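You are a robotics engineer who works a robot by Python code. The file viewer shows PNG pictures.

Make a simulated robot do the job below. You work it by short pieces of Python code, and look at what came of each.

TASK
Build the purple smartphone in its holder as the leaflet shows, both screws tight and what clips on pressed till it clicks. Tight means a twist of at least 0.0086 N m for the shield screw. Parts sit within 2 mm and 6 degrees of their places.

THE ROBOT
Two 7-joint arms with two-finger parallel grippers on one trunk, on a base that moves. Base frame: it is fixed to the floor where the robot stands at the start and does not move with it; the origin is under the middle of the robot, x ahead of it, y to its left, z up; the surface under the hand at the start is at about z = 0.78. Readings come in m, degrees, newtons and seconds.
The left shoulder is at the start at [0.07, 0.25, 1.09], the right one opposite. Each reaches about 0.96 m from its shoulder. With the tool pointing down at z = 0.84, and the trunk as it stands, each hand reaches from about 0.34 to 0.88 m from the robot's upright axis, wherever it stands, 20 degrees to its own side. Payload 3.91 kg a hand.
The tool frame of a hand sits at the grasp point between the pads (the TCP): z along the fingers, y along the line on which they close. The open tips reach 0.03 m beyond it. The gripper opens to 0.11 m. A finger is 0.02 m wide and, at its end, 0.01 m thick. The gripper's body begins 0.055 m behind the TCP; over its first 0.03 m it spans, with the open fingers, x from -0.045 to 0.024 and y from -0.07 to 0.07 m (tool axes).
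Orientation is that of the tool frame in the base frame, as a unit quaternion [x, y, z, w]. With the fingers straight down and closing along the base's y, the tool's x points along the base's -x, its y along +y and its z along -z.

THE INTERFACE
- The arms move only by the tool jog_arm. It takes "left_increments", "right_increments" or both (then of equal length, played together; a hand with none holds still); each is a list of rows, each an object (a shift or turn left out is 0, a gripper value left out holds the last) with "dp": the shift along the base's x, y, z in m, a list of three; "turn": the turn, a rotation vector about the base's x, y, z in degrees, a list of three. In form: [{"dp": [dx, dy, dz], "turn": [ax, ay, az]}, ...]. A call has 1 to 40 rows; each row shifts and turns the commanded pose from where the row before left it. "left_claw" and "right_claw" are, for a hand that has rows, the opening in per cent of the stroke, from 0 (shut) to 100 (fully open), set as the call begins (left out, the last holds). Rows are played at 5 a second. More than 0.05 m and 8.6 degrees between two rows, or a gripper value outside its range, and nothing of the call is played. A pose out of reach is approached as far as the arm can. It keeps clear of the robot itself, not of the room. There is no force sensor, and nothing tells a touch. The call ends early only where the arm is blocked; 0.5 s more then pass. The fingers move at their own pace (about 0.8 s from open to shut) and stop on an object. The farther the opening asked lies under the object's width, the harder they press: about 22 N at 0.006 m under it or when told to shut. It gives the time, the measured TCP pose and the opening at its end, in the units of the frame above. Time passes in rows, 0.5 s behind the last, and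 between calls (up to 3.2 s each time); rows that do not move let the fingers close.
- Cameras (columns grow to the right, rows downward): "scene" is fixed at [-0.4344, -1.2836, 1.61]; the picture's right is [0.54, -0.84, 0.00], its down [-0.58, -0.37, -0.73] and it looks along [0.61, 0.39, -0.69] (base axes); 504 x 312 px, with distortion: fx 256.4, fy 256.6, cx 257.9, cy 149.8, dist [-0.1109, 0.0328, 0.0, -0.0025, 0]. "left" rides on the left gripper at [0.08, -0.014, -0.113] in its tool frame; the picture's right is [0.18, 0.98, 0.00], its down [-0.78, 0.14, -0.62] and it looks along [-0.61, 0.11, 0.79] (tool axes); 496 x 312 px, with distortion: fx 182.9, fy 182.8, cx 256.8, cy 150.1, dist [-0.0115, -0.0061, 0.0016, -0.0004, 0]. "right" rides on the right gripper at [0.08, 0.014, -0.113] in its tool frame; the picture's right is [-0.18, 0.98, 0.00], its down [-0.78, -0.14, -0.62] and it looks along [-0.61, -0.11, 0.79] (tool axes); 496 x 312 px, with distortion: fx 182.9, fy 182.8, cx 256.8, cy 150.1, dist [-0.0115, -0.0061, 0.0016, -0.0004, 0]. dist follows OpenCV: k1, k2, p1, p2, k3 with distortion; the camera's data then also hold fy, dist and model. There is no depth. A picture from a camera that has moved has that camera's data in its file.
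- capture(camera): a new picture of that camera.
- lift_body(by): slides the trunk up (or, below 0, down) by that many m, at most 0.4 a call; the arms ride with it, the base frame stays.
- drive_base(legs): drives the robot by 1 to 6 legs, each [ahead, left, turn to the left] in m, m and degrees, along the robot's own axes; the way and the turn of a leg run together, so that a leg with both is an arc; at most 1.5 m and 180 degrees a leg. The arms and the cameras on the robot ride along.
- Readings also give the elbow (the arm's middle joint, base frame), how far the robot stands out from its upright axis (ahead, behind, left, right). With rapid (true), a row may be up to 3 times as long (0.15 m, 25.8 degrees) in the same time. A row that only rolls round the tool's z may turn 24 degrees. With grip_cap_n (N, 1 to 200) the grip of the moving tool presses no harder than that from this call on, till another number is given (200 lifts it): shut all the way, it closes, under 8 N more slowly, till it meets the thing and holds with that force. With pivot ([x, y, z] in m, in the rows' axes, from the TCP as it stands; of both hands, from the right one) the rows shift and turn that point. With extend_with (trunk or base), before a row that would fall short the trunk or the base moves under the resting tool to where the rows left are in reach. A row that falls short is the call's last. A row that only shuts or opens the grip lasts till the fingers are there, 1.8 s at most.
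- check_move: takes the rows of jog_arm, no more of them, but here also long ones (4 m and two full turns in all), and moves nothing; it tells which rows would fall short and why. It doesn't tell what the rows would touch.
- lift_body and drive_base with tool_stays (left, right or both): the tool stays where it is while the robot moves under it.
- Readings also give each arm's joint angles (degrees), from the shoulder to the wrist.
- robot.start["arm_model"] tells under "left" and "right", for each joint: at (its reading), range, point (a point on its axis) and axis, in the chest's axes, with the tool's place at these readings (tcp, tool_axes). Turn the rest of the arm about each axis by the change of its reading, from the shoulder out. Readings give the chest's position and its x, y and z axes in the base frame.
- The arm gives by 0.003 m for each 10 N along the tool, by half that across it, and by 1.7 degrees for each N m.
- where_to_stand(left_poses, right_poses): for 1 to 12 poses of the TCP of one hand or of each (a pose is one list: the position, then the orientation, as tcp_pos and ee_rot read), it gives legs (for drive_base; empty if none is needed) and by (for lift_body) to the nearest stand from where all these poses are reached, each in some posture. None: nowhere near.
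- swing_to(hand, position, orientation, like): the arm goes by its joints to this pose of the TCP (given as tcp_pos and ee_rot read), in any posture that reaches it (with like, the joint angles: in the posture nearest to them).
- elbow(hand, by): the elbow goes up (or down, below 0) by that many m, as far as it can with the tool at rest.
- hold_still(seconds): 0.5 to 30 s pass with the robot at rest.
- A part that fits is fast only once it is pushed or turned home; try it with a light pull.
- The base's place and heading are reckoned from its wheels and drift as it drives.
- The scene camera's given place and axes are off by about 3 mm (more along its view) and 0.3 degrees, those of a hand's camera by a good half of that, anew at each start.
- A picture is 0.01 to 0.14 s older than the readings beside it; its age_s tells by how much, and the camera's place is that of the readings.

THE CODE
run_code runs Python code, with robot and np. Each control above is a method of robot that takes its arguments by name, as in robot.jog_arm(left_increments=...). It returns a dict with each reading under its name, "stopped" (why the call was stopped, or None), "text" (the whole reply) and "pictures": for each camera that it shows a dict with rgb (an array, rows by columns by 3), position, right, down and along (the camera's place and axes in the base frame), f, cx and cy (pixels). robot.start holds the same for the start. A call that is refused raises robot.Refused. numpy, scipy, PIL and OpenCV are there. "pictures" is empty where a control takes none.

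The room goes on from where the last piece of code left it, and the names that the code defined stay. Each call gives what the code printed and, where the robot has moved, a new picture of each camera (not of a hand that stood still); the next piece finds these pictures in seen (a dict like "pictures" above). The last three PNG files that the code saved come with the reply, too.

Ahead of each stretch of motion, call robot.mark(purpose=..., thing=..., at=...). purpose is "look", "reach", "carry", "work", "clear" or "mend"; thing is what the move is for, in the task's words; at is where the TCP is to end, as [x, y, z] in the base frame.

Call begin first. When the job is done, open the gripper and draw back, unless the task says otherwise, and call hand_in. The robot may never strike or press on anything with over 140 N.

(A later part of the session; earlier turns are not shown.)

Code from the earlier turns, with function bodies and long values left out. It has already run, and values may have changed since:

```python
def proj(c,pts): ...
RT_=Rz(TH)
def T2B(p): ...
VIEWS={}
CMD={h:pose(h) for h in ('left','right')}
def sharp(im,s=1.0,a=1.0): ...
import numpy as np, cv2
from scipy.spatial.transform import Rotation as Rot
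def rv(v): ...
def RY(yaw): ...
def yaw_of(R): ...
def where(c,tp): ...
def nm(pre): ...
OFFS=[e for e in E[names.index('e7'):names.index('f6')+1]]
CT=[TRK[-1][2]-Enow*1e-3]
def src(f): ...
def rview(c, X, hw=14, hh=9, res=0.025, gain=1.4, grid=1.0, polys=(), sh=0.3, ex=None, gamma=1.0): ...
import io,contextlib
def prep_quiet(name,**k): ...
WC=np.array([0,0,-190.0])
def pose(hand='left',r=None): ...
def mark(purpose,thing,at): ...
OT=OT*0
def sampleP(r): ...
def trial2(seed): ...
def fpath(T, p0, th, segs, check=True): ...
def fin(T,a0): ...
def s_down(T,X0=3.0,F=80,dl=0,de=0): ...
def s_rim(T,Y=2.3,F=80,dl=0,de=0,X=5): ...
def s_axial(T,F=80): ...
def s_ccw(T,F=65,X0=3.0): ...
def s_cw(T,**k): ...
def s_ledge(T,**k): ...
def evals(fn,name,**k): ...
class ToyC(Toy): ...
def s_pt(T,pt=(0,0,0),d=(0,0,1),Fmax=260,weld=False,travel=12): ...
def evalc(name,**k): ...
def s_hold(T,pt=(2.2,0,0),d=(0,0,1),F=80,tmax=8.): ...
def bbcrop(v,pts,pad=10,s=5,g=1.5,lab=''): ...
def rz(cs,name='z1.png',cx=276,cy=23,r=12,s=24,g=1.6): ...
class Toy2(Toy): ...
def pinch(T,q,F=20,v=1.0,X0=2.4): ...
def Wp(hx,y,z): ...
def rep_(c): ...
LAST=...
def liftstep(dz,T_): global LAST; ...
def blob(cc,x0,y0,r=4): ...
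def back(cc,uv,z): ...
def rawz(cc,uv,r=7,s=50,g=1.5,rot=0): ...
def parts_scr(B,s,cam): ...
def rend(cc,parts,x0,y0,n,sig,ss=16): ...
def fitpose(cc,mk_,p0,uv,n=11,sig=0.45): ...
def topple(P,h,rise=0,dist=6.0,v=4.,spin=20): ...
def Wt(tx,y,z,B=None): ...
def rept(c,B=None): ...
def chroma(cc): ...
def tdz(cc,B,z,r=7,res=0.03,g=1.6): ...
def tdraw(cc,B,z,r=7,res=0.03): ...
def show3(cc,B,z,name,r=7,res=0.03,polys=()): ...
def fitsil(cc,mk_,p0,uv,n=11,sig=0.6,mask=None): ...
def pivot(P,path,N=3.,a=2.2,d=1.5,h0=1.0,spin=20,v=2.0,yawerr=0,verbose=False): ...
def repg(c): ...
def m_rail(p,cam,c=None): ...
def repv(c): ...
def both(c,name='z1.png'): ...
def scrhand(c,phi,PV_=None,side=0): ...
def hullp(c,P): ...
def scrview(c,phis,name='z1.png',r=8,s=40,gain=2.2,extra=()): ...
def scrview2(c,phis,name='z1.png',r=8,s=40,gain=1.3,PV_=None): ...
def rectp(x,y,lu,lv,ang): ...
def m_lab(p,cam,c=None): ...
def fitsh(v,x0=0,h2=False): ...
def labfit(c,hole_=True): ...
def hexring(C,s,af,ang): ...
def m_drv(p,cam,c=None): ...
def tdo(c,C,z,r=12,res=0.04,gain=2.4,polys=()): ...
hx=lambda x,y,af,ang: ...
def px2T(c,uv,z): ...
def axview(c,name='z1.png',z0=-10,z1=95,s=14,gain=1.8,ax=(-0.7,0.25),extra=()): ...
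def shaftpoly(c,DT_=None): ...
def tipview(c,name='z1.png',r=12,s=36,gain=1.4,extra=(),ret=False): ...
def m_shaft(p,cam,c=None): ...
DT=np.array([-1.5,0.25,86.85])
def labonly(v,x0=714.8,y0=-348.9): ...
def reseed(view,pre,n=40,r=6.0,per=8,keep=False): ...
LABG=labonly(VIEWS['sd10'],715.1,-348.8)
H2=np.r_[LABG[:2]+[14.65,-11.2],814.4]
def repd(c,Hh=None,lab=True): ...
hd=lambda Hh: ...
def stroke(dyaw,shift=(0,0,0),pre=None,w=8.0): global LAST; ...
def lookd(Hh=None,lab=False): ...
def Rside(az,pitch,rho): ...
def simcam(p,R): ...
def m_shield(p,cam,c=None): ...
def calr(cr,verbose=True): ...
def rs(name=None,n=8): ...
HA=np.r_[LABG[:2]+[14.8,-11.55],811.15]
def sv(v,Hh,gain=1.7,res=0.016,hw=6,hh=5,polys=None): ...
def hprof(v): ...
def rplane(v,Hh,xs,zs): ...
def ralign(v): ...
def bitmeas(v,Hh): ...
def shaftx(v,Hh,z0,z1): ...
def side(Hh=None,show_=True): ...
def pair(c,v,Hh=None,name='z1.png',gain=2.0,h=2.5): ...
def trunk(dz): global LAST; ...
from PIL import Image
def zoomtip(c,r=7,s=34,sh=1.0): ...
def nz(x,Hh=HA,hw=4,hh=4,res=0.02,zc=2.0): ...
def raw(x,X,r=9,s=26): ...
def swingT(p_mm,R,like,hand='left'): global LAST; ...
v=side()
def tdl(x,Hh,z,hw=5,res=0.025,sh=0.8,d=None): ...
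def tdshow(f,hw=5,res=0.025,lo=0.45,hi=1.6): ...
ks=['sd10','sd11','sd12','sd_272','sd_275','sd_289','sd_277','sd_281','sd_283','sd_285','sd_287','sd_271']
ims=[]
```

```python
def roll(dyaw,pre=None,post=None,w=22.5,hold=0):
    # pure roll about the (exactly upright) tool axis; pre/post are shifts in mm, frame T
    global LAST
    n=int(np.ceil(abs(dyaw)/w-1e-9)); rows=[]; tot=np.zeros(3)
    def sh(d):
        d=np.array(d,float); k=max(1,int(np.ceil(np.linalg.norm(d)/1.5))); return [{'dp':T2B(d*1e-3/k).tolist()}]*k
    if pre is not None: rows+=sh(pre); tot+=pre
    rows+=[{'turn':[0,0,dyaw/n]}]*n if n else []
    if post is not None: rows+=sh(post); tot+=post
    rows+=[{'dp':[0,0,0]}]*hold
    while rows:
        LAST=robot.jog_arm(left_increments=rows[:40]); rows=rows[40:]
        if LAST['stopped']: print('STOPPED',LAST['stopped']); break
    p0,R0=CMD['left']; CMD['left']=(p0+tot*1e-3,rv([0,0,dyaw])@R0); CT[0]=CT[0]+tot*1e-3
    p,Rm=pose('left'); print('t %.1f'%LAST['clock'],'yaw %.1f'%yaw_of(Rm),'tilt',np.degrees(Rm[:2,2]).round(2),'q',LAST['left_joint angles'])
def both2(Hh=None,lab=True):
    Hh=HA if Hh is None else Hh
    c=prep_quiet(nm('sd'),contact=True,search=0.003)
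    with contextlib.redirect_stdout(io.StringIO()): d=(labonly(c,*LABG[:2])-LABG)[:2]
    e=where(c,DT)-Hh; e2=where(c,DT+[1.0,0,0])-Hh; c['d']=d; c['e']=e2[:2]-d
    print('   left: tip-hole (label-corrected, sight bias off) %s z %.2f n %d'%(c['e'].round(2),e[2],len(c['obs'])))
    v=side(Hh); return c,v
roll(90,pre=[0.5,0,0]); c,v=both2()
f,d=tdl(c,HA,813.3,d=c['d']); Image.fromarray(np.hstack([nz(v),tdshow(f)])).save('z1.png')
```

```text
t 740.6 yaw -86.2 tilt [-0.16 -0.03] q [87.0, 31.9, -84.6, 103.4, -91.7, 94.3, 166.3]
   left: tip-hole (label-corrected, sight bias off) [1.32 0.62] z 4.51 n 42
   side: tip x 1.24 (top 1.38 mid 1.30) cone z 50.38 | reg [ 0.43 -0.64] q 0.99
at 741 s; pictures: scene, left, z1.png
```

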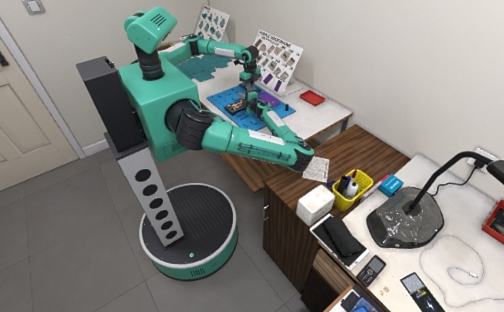

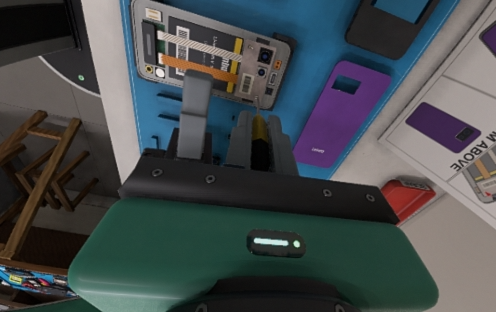

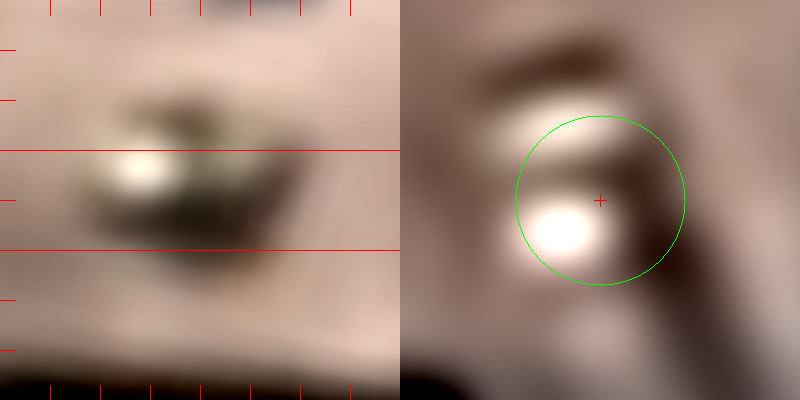

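```python
ks=['Rs_276','Rs_278','Rs_282','Rs_284','Rs_286','Rs_288','Rs_290','Rs_292']; print([k for k in VIEWS if k.startswith('Rs')])
ims=[]
for k in ks:
    x=VIEWS[k]; zt=x['zc']-43.9
    im=rview(x,HA+[0,0,zt+2.0]+np.array([0.992,0.126,0])*x['xt'],hw=3,hh=4,res=0.0125,gain=1.0,sh=1.2,grid=1).astype(np.float32)
    ims.append(np.clip(im*2.0,0,255).astype(np.uint8))
    xs=np.arange(-3,3,0.02)+x['xt']; f=rplane(x,HA,xs,np.arange(zt+0.7,min(zt+2.6,6.0) if zt<5 else zt+0.9,0.1)).mean(2).mean(0)
    bl,br=f[:25].mean(),f[-25:].mean(); mn=f[100:200].min()
    l=np.where(f<(bl+f[110:140].mean())/2)[0][0]; r=np.where(f<(br+f[160:190].mean())/2)[0][-1]
    print(k,'width %.2f centre %.2f'%((r-l)*0.02,(xs[l]+xs[r])/2),'xt %.2f'%x['xt'],'dark %.0f bg %.0f %.0f'%(mn,bl,br))
Image.fromarray(np.vstack([np.hstack(ims[:4]),np.hstack(ims[4:])])).save('z1.png')
```

```text
['Rs1', 'Rs_270', 'Rs_273', 'Rs_274', 'Rs_276', 'Rs_278', 'Rs_280', 'Rs_282', 'Rs_284', 'Rs_286', 'Rs_288', 'Rs_290', 'Rs_292']
Rs_276 width 2.40 centre -0.37 xt -0.29 dark 60 bg 114 115
Rs_278 width 2.72 centre -0.24 xt -0.28 dark 65 bg 113 115
Rs_282 width 2.78 centre -0.00 xt 0.05 dark 60 bg 112 112
Rs_284 width 2.46 centre -0.74 xt -0.69 dark 60 bg 121 121
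Rs_286 width 2.46 centre -1.49 xt -1.28 dark 62 bg 117 116
Rs_288 width 2.48 centre -2.24 xt -2.04 dark 56 bg 120 109
Rs_290 width 2.84 centre -0.94 xt -0.72 dark 63 bg 120 81
Rs_292 width 4.20 centre 2.12 xt 1.24 dark 64 bg 78 62
at 741 s; pictures: z1.png
```

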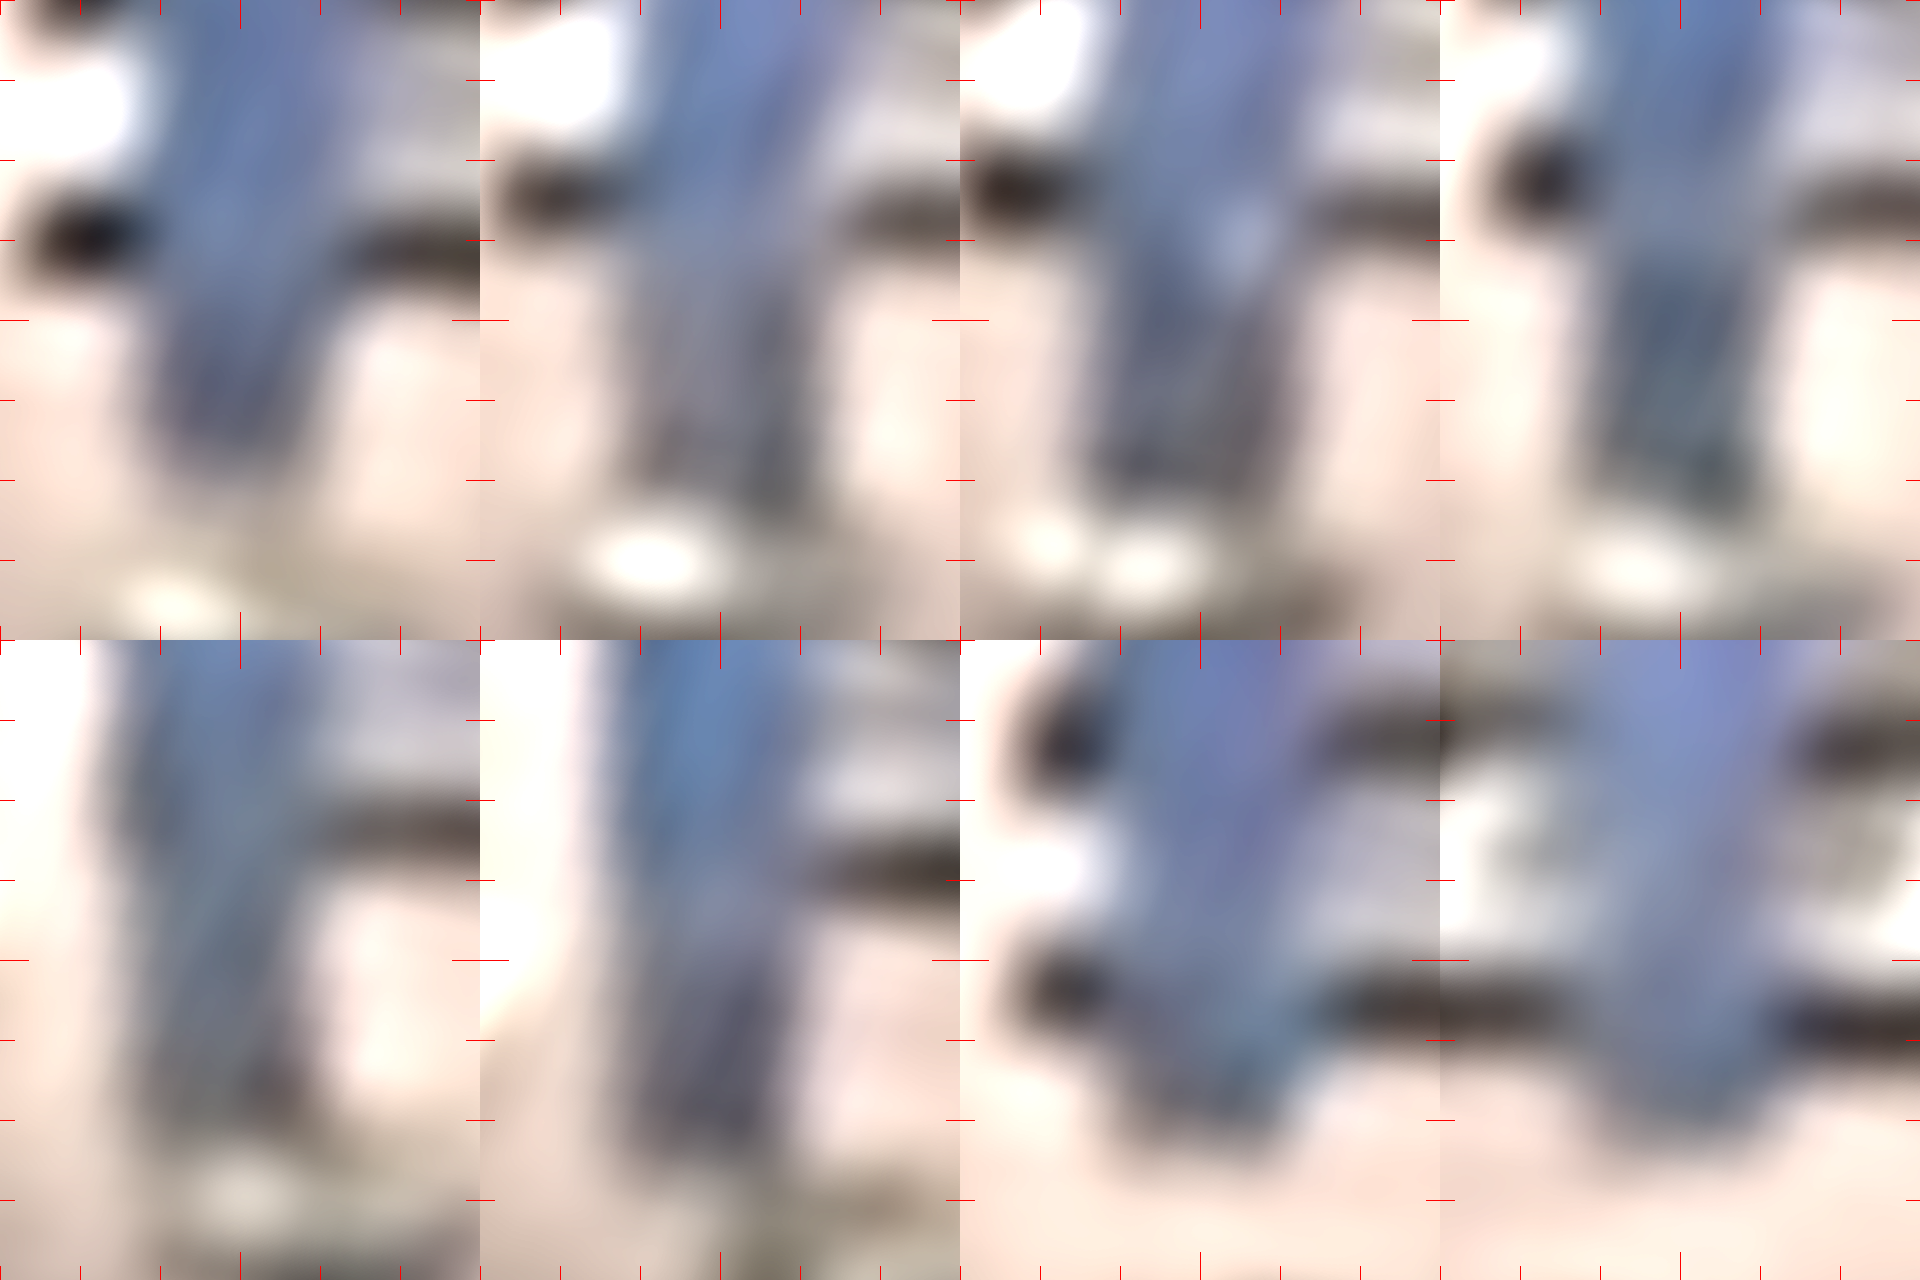

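```python
roll(-39,post=[-0.8,-0.25,-1.0]); c,v=both2()
f,d=tdl(c,HA,813.5,d=c['d']); Image.fromarray(np.hstack([nz(v,zc=3.0),tdshow(f)])).save('z1.png')
```

```text
t 741.7 yaw -124.8 tilt [-0.09 -0.07] q [86.8, 32.0, -84.6, 103.8, -91.9, 94.2, 127.8]
   left: tip-hole (label-corrected, sight bias off) [-1.39 -0.08] z 2.36 n 35
   side: tip x -1.24 (top -0.72 mid -1.00) cone z 48.50 | reg [ 0.7  -0.19] q 0.99
at 742 s; pictures: scene, left, z1.png
```

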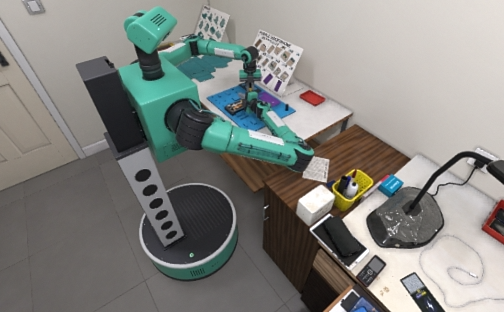

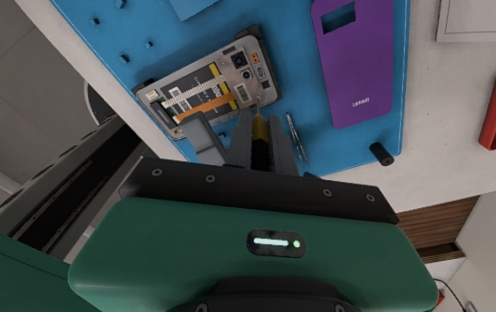

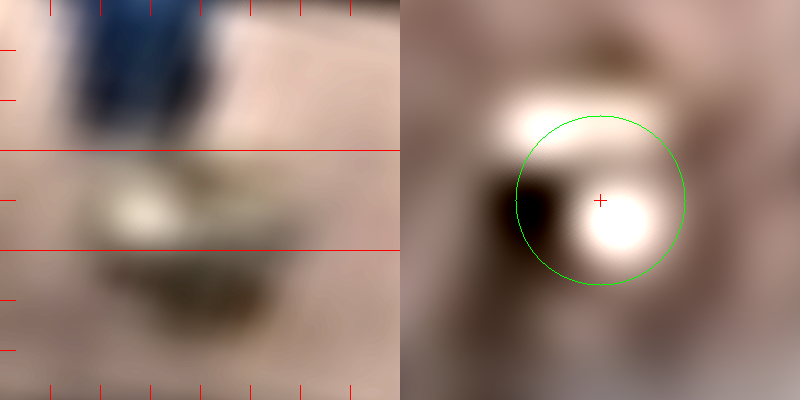

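```python
print(WC)
RC=[RY(184+90-39)]
def play(rows):
    global LAST
    while rows:
        LAST=robot.jog_arm(left_increments=rows[:40]); rows=rows[40:]
        if LAST['stopped']: print('STOPPED',LAST['stopped']); break
    p,Rm=pose('left'); print('t %.1f'%LAST['clock'],'yaw %.1f'%yaw_of(Rm),'tilt',np.degrees(Rm[:2,2]).round(2),'cmd tilt',np.degrees(RC[0][:2,2]).round(2),'q',LAST['left_joint angles'])
def book(dp,dR):
    p0,R0=CMD['left']; CMD['left']=(p0+dp*1e-3,dR@R0); CT[0]=CT[0]+dp*1e-3; RC[0]=dR@RC[0]
def r_shift(d,s=1.5):
    d=np.array(d,float); k=max(1,int(np.ceil(np.linalg.norm(d)/s))); book(d,np.eye(3)); return [{'dp':T2B(d*1e-3/k).tolist()}]*k
def r_roll(dyaw,w=22.5,dz=0.0):
    n=int(np.ceil(abs(dyaw)/w-1e-9)); a=-RC[0][:,2].copy(); book(np.array([0,0,dz]),rv(a*dyaw))
    return [dict({'turn':T2B(a*dyaw/n).tolist()},**({'dp':[0,0,dz*1e-3/n]} if dz else {}))]*n
def r_nudge(d,n=1):
    R0=RC[0]; L=R0@(DT-WC); d=np.r_[d[:2],0.0]; r_=np.degrees(np.cross(L,d)/(L@L)); dR=rv(r_); dp=R0@WC-dR@R0@WC; book(dp,dR)
    return [{'dp':T2B(dp*1e-3/n).tolist(),'turn':T2B(r_/n).tolist()}]*n
def lookA(Hh=None,zc=3.0):
    Hh=HA if Hh is None else Hh
    c,v=both2(Hh); f,d=tdl(c,Hh,813.5,d=c['d']); Image.fromarray(np.hstack([nz(v,Hh,zc=zc),tdshow(f)])).save('z1.png'); return c,v
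play(r_nudge([1.0,0.45])); c,v=lookA()
```

```text
[   0.    0. -190.]
t 742.2 yaw -124.6 tilt [-0.16  0.02] cmd tilt [0.21 0.09] q [86.8, 31.9, -84.6, 103.4, -91.9, 94.2, 127.6]
   left: tip-hole (label-corrected, sight bias off) [0.79 0.12] z 2.38 n 35
   side: tip x 1.03 (top 1.44 mid 1.22) cone z 48.51 | reg [ 0.7  -0.18] q 0.99
at 742 s; pictures: scene, z1.png
```

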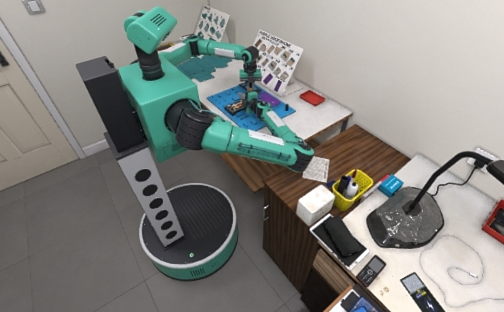

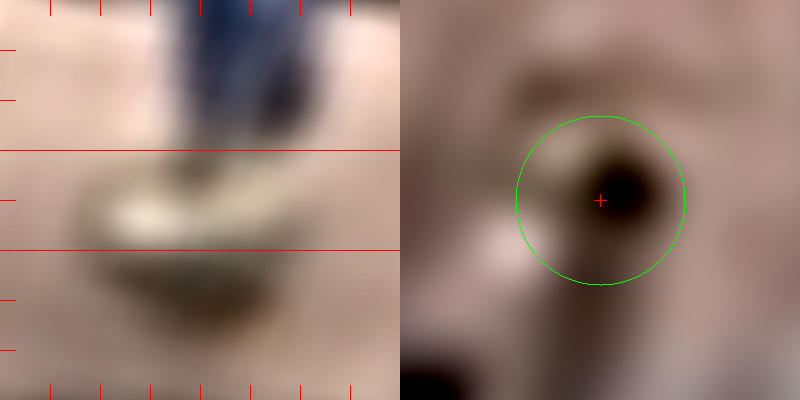

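```python
trunk(-2.2); c,v=lookA()
```

```text
trunk -2.2 t 742.9 None [0.0205, -0.4982, 1.0844] [86.7, 31.9, -84.6, 103.4, -92.0, 94.1, 127.6]
   left: tip-hole (label-corrected, sight bias off) [0.42 0.04] z 1.47 n 35
   side: tip x 0.44 (top 0.96 mid 0.70) cone z 47.26 | reg [0.41 2.39] q 0.98
at 743 s; pictures: scene, z1.png
```

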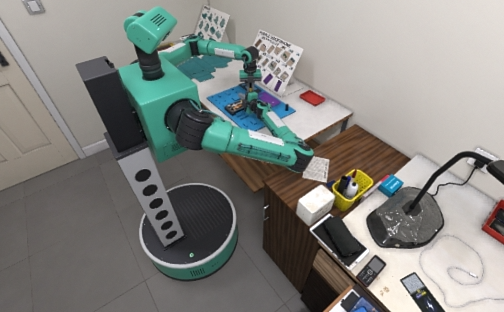

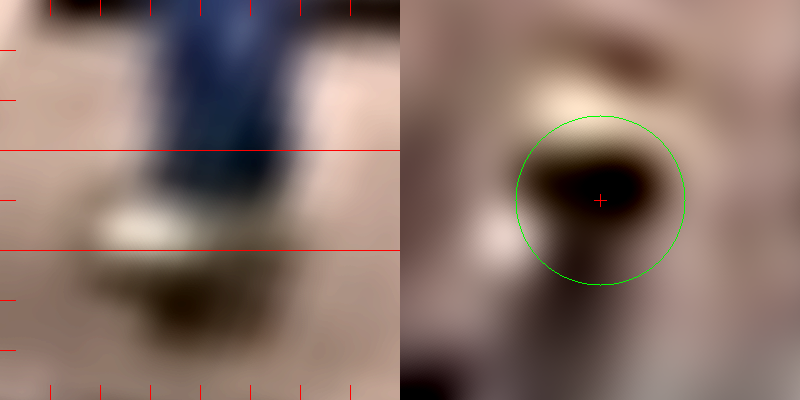

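```python
play(r_shift([-0.6,0.25,-0.8],s=0.35)); c,v=lookA()
```

```text
t 743.5 yaw -124.6 tilt [ 0.07 -0.09] cmd tilt [0.21 0.09] q [86.7, 31.9, -84.6, 103.5, -92.1, 94.0, 127.7]
   left: tip-hole (label-corrected, sight bias off) [0.4  0.09] z 1.47 n 35
   side: tip x 0.32 (top 0.84 mid 0.58) cone z 47.21 | reg [0.43 2.47] q 0.98
at 744 s; pictures: scene, z1.png
```

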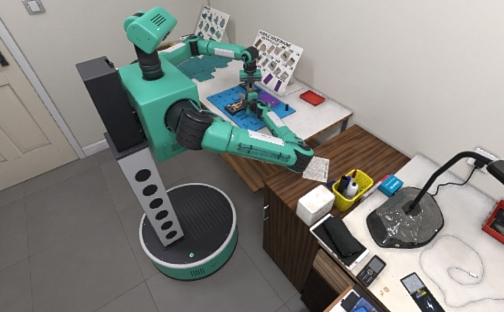

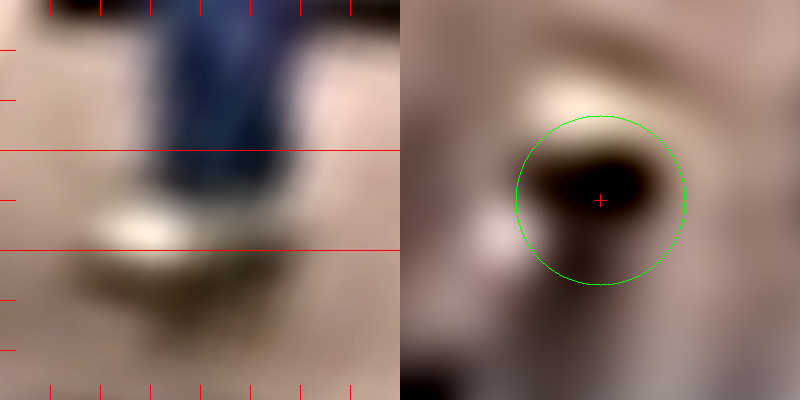

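```python
play(r_shift([-0.8,0.3,0],s=0.3)); c,v=lookA()
```

```text
t 744.4 yaw -124.6 tilt [ 0.37 -0.3 ] cmd tilt [0.21 0.09] q [86.7, 32.2, -84.6, 104.0, -92.3, 93.8, 127.9]
   left: tip-hole (label-corrected, sight bias off) [-0.25  0.2 ] z 1.34 n 35
   side: tip x -0.02 (top 0.06 mid 0.02) cone z 47.11 | reg [0.34 2.58] q 0.97
at 744 s; pictures: scene, z1.png
```

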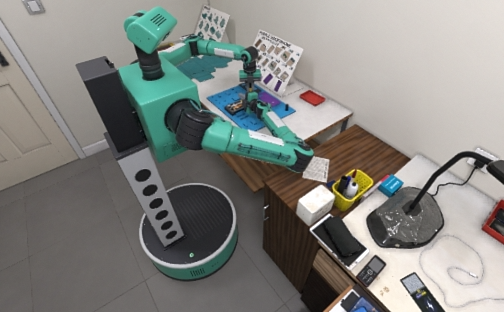

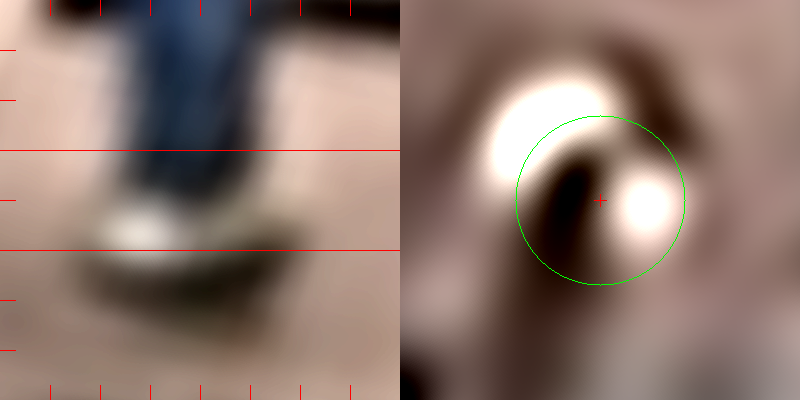

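```python
play(r_shift([0.25,0.6,0],s=0.3)); c,v=lookA()
```

```text
t 745.2 yaw -124.8 tilt [ 0.23 -0.11] cmd tilt [0.21 0.09] q [86.7, 32.1, -84.6, 103.9, -92.3, 93.8, 127.8]
   left: tip-hole (label-corrected, sight bias off) [-0.27  0.08] z 1.31 n 35
   side: tip x -0.12 (top 0.12 mid 0.00) cone z 47.05 | reg [0.51 2.31] q 0.98
at 745 s; pictures: scene, z1.png
```

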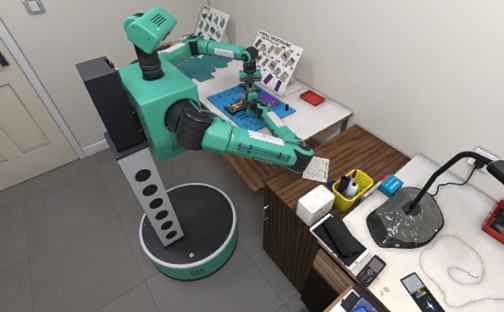

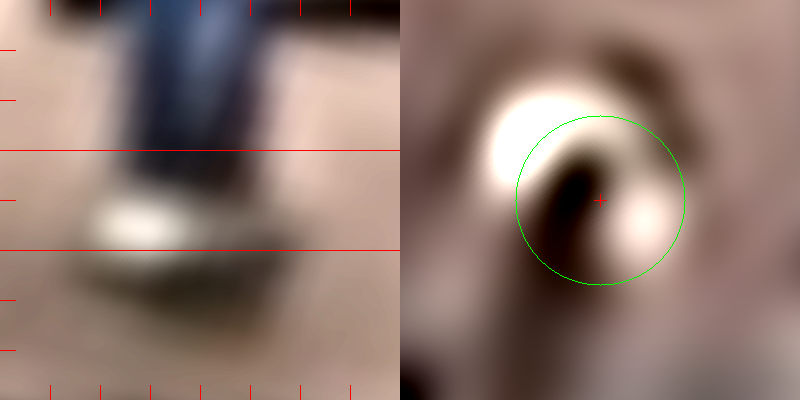

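```python
play(r_roll(-90,w=15)); c,v=lookA()
```

```text
t 746.7 yaw 145.5 tilt [0.49 0.16] cmd tilt [0.21 0.09] q [87.0, 32.2, -85.7, 104.2, -92.5, 93.1, 38.3]
   left: tip-hole (label-corrected, sight bias off) [-0.84  2.27] z 2.05 n 18
   side: tip x -0.46 (top -0.46 mid -0.46) cone z 47.10 | reg [0.54 2.57] q 0.98
at 747 s; pictures: scene, left, z1.png
```

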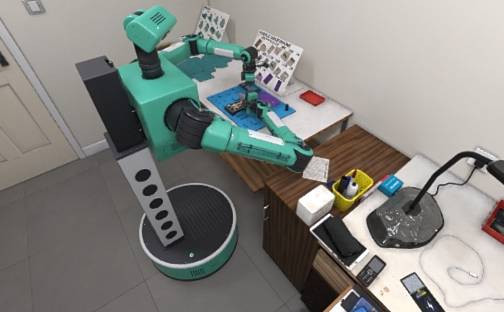

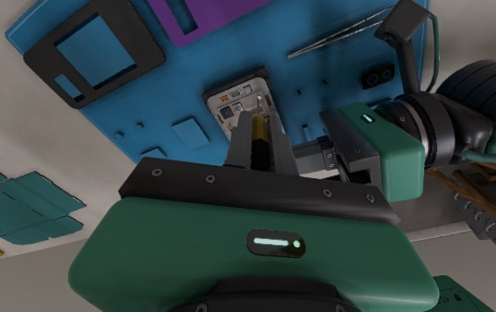

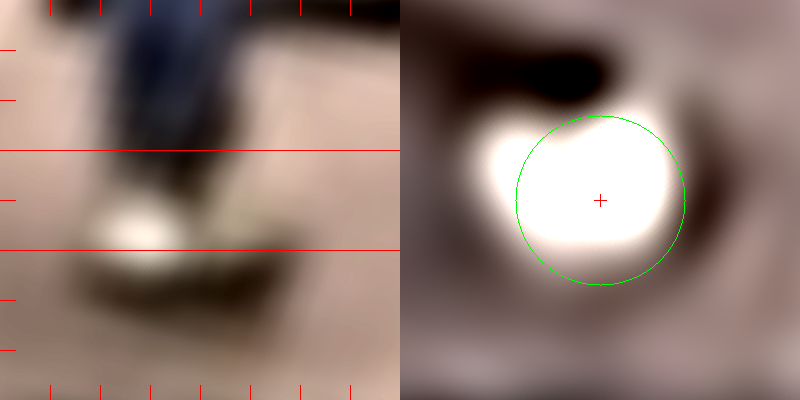

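```python
f,d=tdl(c,HA,813.3,d=c['d'],sh=0.6); print(f.max(),np.median(f))
im1=tdshow(f,lo=0.4,hi=f.max()/np.median(f))
uv=proj(c,(HA+[c['d'][0],c['d'][1],2.2])*1e-3).round().astype(int).ravel(); r=7
im2=cv2.resize(np.clip(c['f32'][uv[1]-r:uv[1]+r,uv[0]-r:uv[0]+r]*1.1,0,255).astype(np.uint8),(400,400),interpolation=cv2.INTER_NEAREST)
Image.fromarray(np.hstack([im1,im2,nz(v,zc=3.0)])).save('z1.png'); print(c['f32'][uv[1]-4:uv[1]+5,uv[0]-4:uv[0]+5].mean(2).round().astype(int))
```

```text
254.03195 94.71499
[[ 98  99  96  96  98  99 100  93  79]
 [106 102  93  92  95  98  99  98  83]
 [106 104  88  79  83  89  93  95  82]
 [101 103 101 148 171 126  92  88  86]
 [102 107 125 189 202 158 108  89  92]
 [100  90  66 122 166 161 106  85  90]
 [101  93  56  85 146 126  84  79  86]
 [102  94  63  59  83  85  79  79  83]
 [103  95  66  61  73  84  82  81  83]]
at 747 s; pictures: z1.png
```

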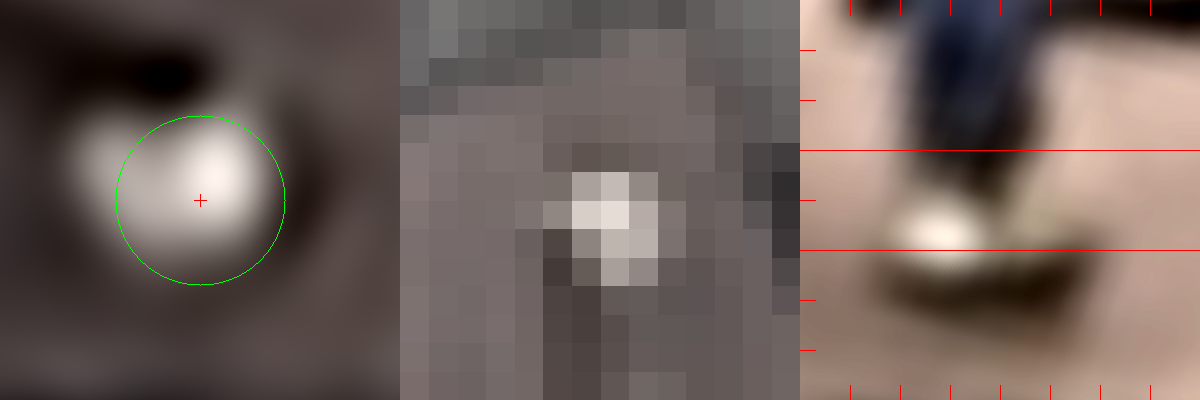

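```python
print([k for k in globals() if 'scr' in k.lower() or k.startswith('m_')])
play(r_shift([0.08,-1.6,0],s=0.55)+r_roll(-45,w=11.25)); c,v=lookA()
```

```text
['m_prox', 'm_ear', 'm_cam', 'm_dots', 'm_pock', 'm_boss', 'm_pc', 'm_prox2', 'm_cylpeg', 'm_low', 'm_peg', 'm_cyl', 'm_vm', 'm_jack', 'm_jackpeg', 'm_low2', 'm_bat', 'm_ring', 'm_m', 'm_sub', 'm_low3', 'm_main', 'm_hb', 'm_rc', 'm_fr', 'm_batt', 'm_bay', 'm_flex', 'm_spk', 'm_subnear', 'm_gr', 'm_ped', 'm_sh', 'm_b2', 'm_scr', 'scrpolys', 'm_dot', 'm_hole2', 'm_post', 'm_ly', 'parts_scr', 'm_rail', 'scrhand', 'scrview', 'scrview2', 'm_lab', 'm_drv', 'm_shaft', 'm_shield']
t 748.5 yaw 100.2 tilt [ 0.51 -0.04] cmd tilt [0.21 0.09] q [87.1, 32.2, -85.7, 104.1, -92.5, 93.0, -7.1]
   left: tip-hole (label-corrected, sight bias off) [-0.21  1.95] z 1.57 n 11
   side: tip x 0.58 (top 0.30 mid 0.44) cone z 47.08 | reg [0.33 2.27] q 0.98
at 748 s; pictures: scene, left, z1.png
```

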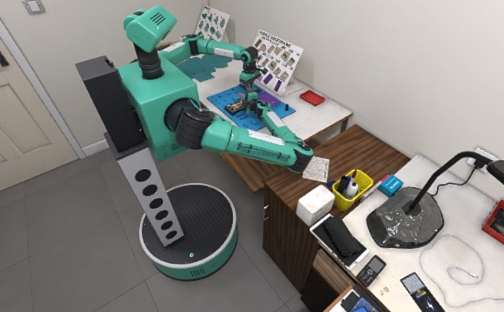

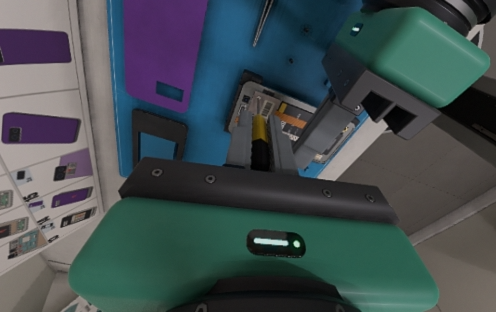

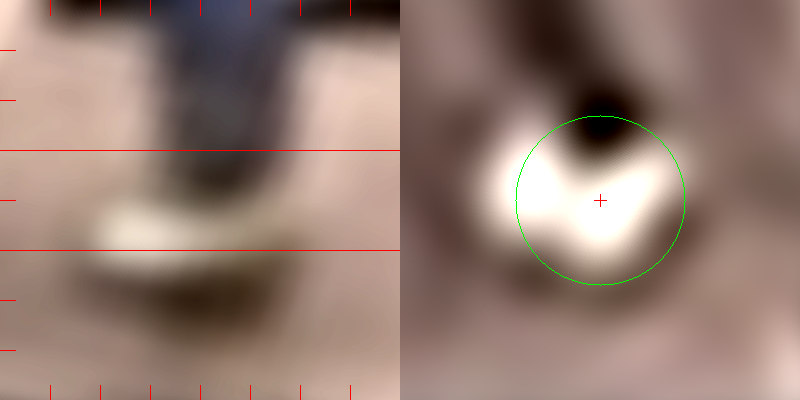

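```python
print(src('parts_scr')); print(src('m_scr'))
play(r_shift([0,0,1.2])); trunk(2.3); c,v=both2()
ims=[nz(VIEWS['Rs_273']),nz(VIEWS['Rs_290']),nz(VIEWS['Rs_292']),nz(v)]
Image.fromarray(np.hstack(ims)).save('z1.png')
f,d=tdl(c,HA,813.3,d=c['d'],sh=0.6); Image.fromarray(tdshow(f,lo=0.4,hi=f.max()/np.median(f))).save('z2.png')
```

```text
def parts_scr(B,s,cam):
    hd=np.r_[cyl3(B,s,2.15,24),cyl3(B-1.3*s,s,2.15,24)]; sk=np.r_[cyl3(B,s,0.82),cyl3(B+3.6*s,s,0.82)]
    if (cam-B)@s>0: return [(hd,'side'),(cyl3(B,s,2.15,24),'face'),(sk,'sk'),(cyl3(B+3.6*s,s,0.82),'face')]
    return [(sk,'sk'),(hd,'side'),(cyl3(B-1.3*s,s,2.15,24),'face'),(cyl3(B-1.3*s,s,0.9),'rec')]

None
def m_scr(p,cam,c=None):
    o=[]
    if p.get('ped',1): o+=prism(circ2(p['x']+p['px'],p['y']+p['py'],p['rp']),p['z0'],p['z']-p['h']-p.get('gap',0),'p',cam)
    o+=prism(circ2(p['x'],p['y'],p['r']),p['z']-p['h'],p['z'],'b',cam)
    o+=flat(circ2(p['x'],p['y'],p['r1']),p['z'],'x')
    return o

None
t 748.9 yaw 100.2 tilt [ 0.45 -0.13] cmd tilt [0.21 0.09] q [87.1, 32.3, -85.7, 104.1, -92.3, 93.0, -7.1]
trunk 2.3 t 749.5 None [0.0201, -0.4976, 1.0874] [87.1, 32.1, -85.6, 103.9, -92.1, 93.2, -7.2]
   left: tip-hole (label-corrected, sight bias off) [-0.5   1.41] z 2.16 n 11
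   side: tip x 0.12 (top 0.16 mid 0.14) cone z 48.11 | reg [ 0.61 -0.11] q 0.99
at 750 s; pictures: scene, z1.png, z2.png
```

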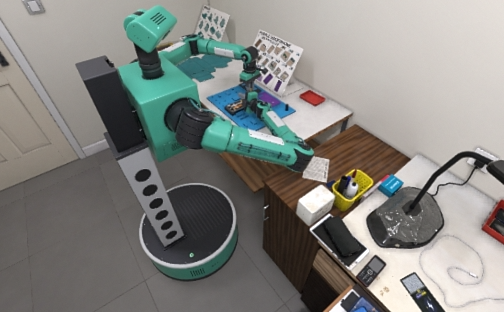

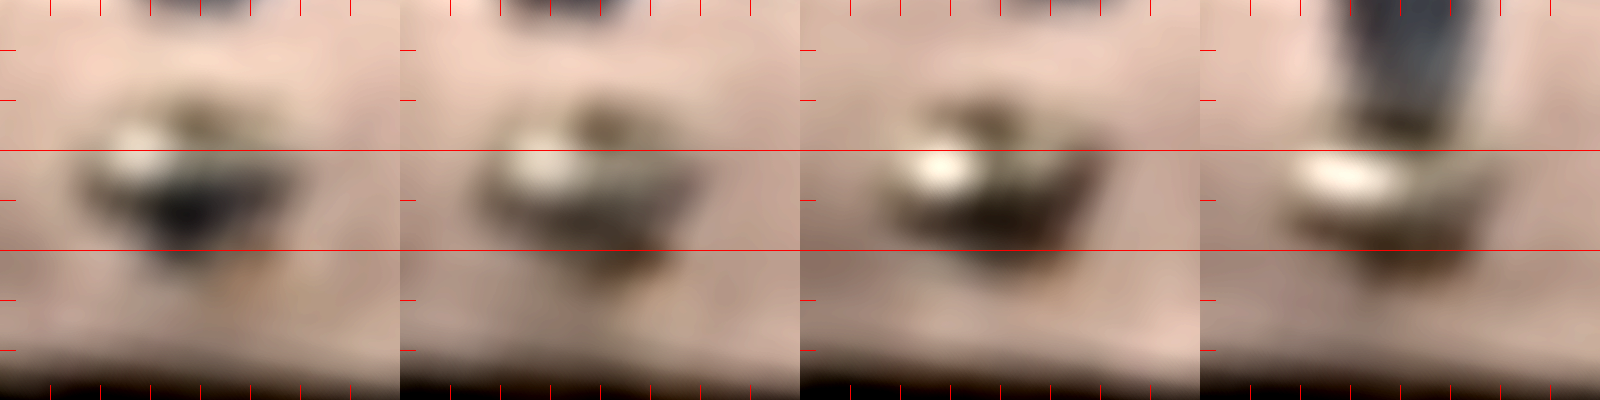

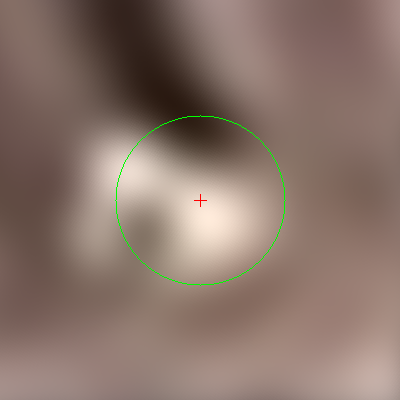

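```python
play(r_shift([0,0,0.8])+r_roll(161)); c,v=lookA()
```

```text
t 751.8 yaw -99.1 tilt [-0.01  0.16] cmd tilt [0.21 0.09] q [86.7, 31.9, -84.4, 103.9, -92.1, 94.5, 153.6]
   left: tip-hole (label-corrected, sight bias off) [-0.81  0.84] z 3.51 n 40
   side: tip x -0.75 (top -0.50 mid -0.64) cone z 49.60 | reg [ 0.63 -0.06] q 0.99
at 752 s; pictures: scene, left, z1.png
```

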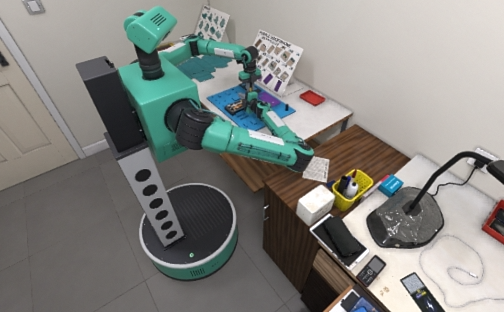

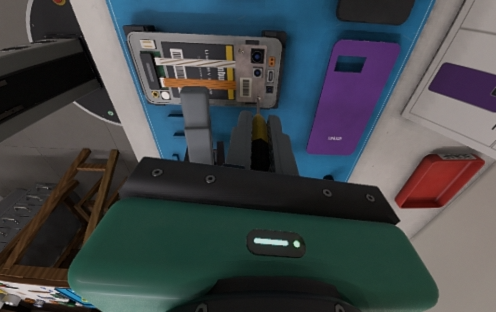

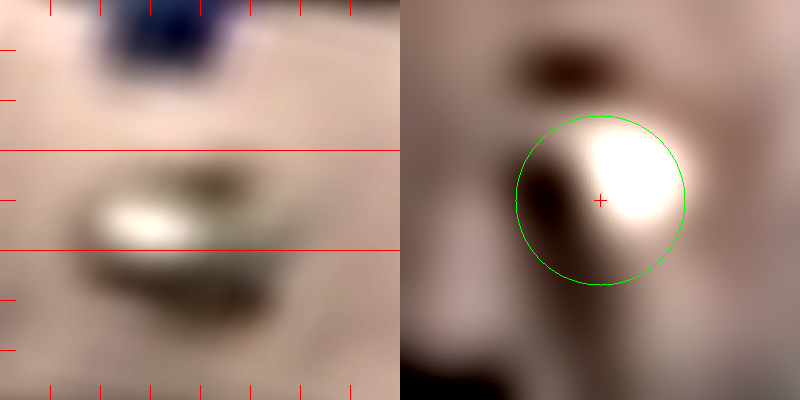

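```python
play(r_shift([0.5,-0.5,0],s=0.12)); c,v=lookA()
```

```text
t 753.4 yaw -99.2 tilt [0.06 0.25] cmd tilt [0.21 0.09] q [86.8, 31.7, -84.4, 103.6, -92.1, 94.5, 153.3]
   left: tip-hole (label-corrected, sight bias off) [ 0.34 -0.82] z 4.07 n 40
   side: tip x 0.27 (top 0.44 mid 0.34) cone z 50.35 | reg [0.64 0.04] q 0.98
at 753 s; pictures: scene, z1.png
```

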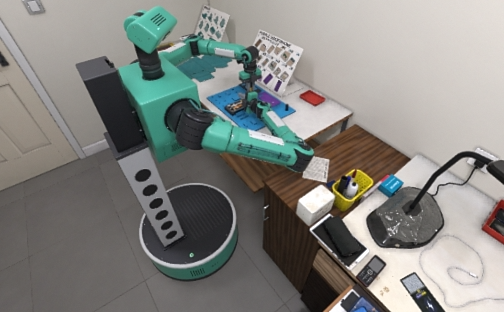

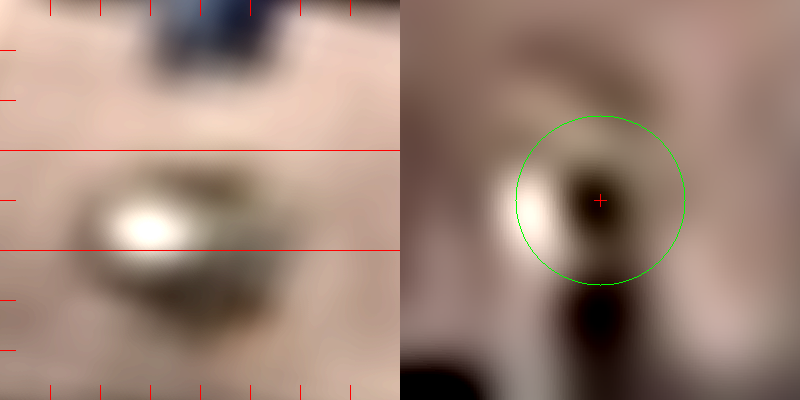

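```python
play(r_shift([-0.2,0.45,-1.4],s=0.5)); c,v=lookA()
```

```text
t 754.5 yaw -99.2 tilt [0.06 0.25] cmd tilt [0.21 0.09] q [86.6, 31.9, -84.5, 103.6, -92.3, 94.4, 153.1]
   left: tip-hole (label-corrected, sight bias off) [0.74 0.85] z 1.99 n 40
   side: tip x 0.83 (top 0.98 mid 0.90) cone z 48.09 | reg [0.6  0.11] q 0.99
at 754 s; pictures: scene, z1.png
```

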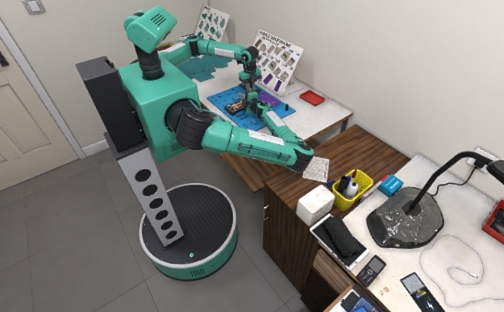

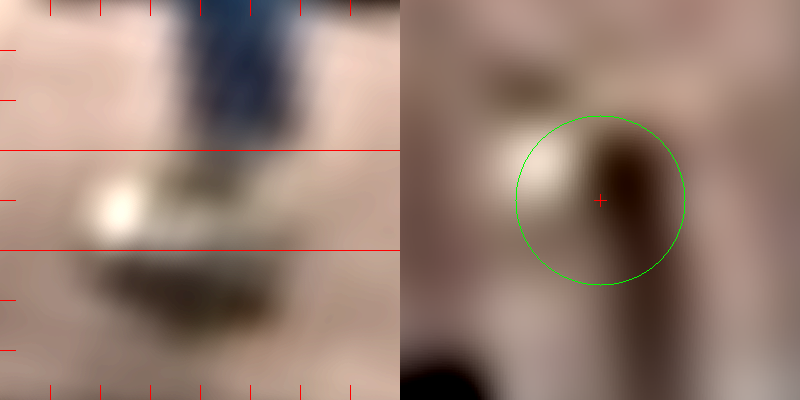

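```python
trunk(-1.6); play(r_shift([-0.6,-0.3,0],s=0.25)); c,v=lookA(); print(c['d'])
```

```text
trunk -1.6 t 755.2 None [0.0196, -0.4995, 1.0855] [86.5, 31.9, -84.5, 103.7, -92.3, 94.3, 153.3]
t 756.2 yaw -98.8 tilt [0.05 0.41] cmd tilt [0.21 0.09] q [86.5, 31.8, -84.6, 103.7, -92.4, 94.4, 153.8]
   left: tip-hole (label-corrected, sight bias off) [-0.02  0.51] z 1.15 n 39
   side: tip x 0.06 (top 0.10 mid 0.08) cone z 47.15 | reg [0.6  1.61] q 0.98
[-0.02974099 -0.15720563]
at 756 s; pictures: scene, z1.png
```

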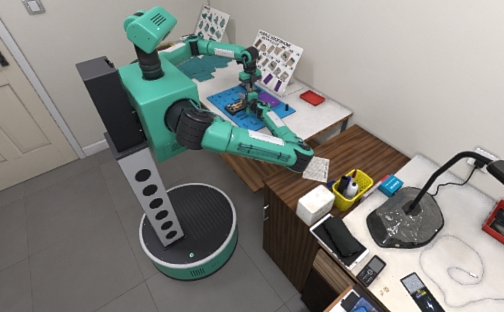

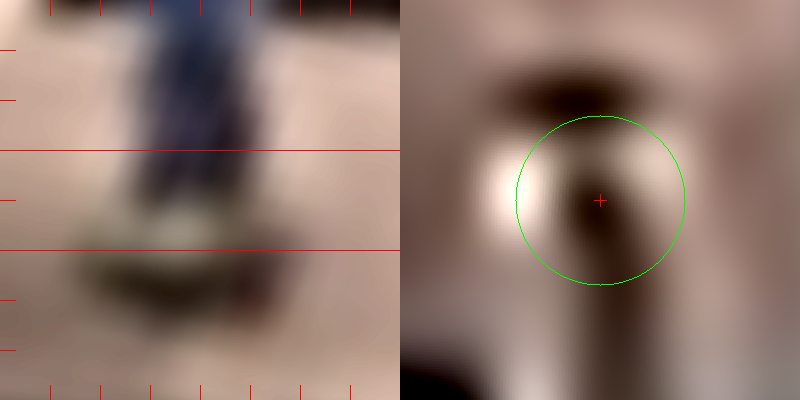

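```python
play(r_shift([0,0,-1.8],s=0.6)); c,v=lookA()
```

```text
t 757.0 yaw -98.8 tilt [0.24 0.1 ] cmd tilt [0.21 0.09] q [86.4, 32.0, -84.5, 103.8, -92.5, 94.2, 153.8]
   left: tip-hole (label-corrected, sight bias off) [-0.03  0.46] z 1.15 n 40
   side: tip x -0.10 (top 0.02 mid -0.04) cone z 47.12 | reg [0.88 1.49] q 0.98
at 757 s; pictures: scene, z1.png
```

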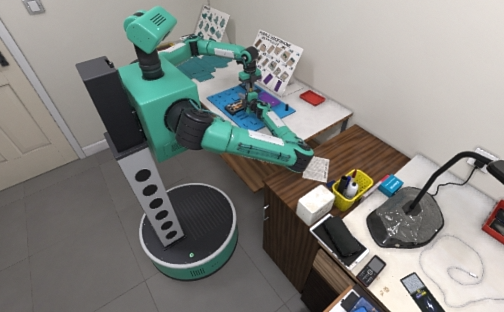

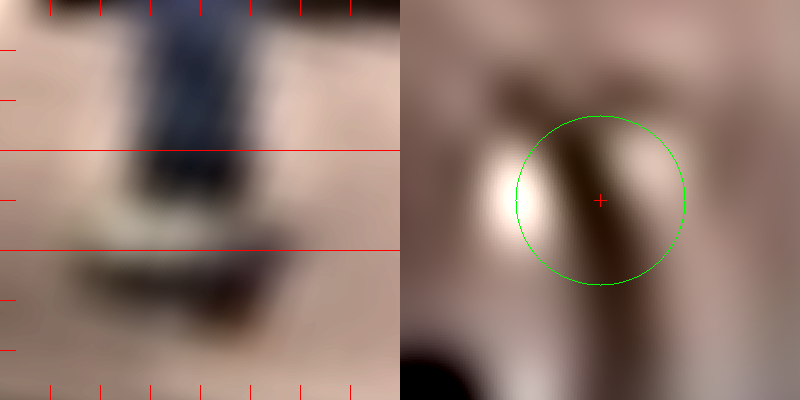

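```python
play(r_roll(-77,w=15.5)); c,v=lookA()
```

```text
t 758.4 yaw -175.8 tilt [0. 0.] cmd tilt [0.21 0.09] q [86.6, 31.9, -84.7, 103.6, -92.2, 94.0, 76.6]
   left: tip-hole (label-corrected, sight bias off) [-0.15  0.18] z 1.88 n 25
   side: tip x 0.04 (top 0.44 mid 0.24) cone z 47.00 | reg [0.75 1.6 ] q 0.98
at 758 s; pictures: scene, left, z1.png
```

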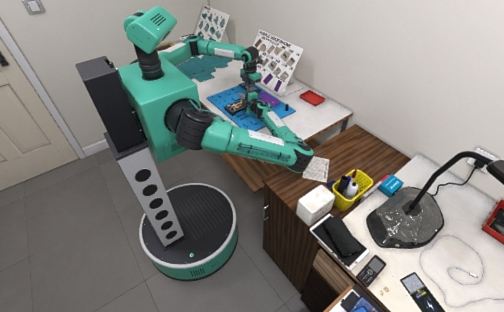

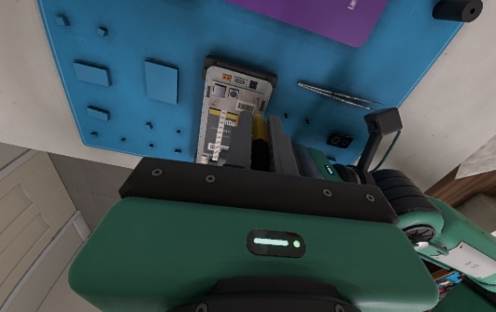

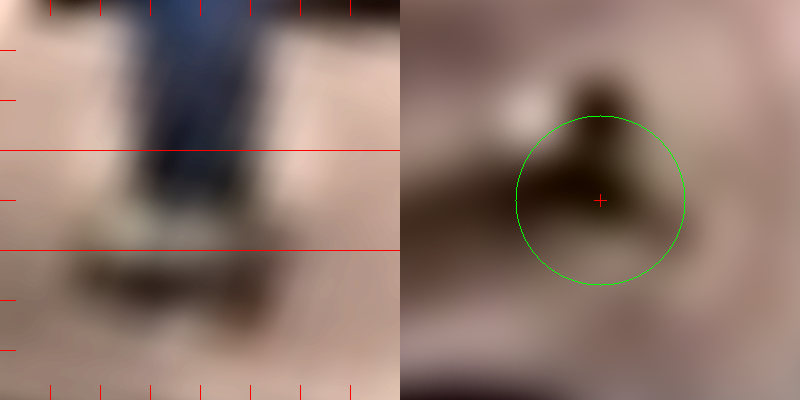

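```python
play(r_roll(-90,w=15)); c,v=lookA()
```

```text
t 760.0 yaw 94.1 tilt [ 0.35 -0.09] cmd tilt [0.21 0.09] q [87.0, 32.2, -85.6, 104.1, -92.4, 93.0, -13.1]
   left: tip-hole (label-corrected, sight bias off) [-0.69  1.61] z 1.11 n 12
   side: tip x -0.06 (top -0.22 mid -0.14) cone z 47.05 | reg [0.68 1.5 ] q 0.98
at 760 s; pictures: scene, left, z1.png
```

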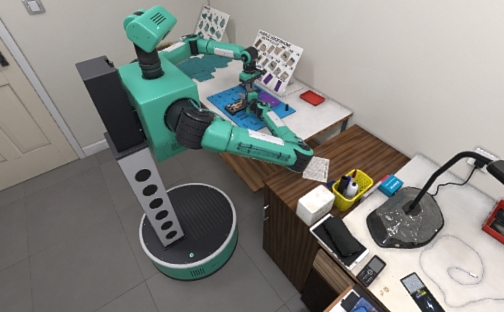

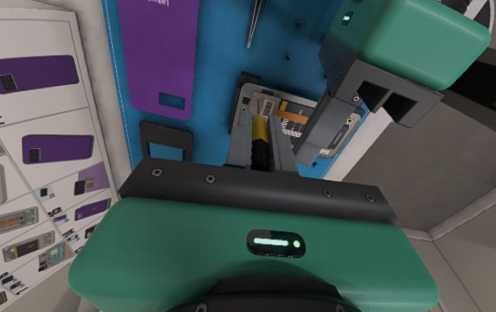

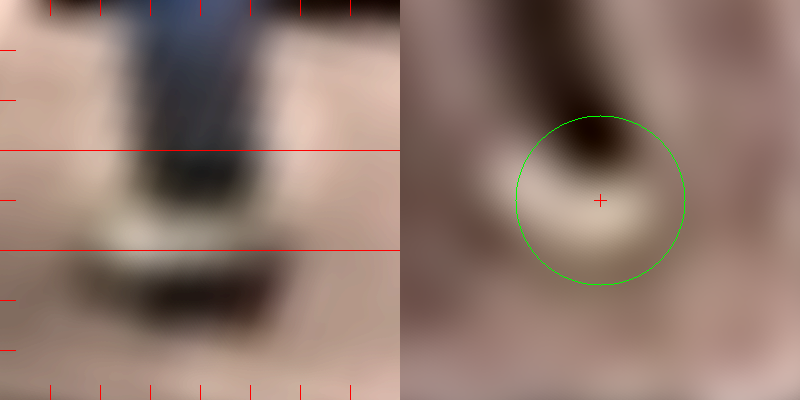

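```python
ks=[k for k in VIEWS if k.startswith('Rs')][2:]; print(len(ks))
ims=[]
for k in ks:
    x=VIEWS[k]; im=rview(x,HA+[0,0,1.5],hw=3.5,hh=3.5,res=0.025,gain=1.0,sh=1.0,grid=0).astype(np.float32)
    ref=np.median(im[60:200,-20:]); im=(np.clip((im/ref-0.35)/(1.35-0.35),0,1)*255).astype(np.uint8).copy()
    for z in (0,1,2,3): y=int((5-z)/0.025); cv2.line(im,(0,y),(25,y),(255,0,0),1); cv2.line(im,(255,y),(280,y),(255,0,0),1)
    cv2.putText(im,'%s %.2f'%(k[3:],x.get('zc',0)),(3,275),0,0.5,(255,255,0),1); ims.append(im)
while len(ims)%7: ims.append(np.zeros_like(ims[0]))
Image.fromarray(np.vstack([np.hstack(ims[i:i+7]) for i in range(0,len(ims),7)])).save('z1.png')
```

```text
27
at 760 s; pictures: z1.png
```

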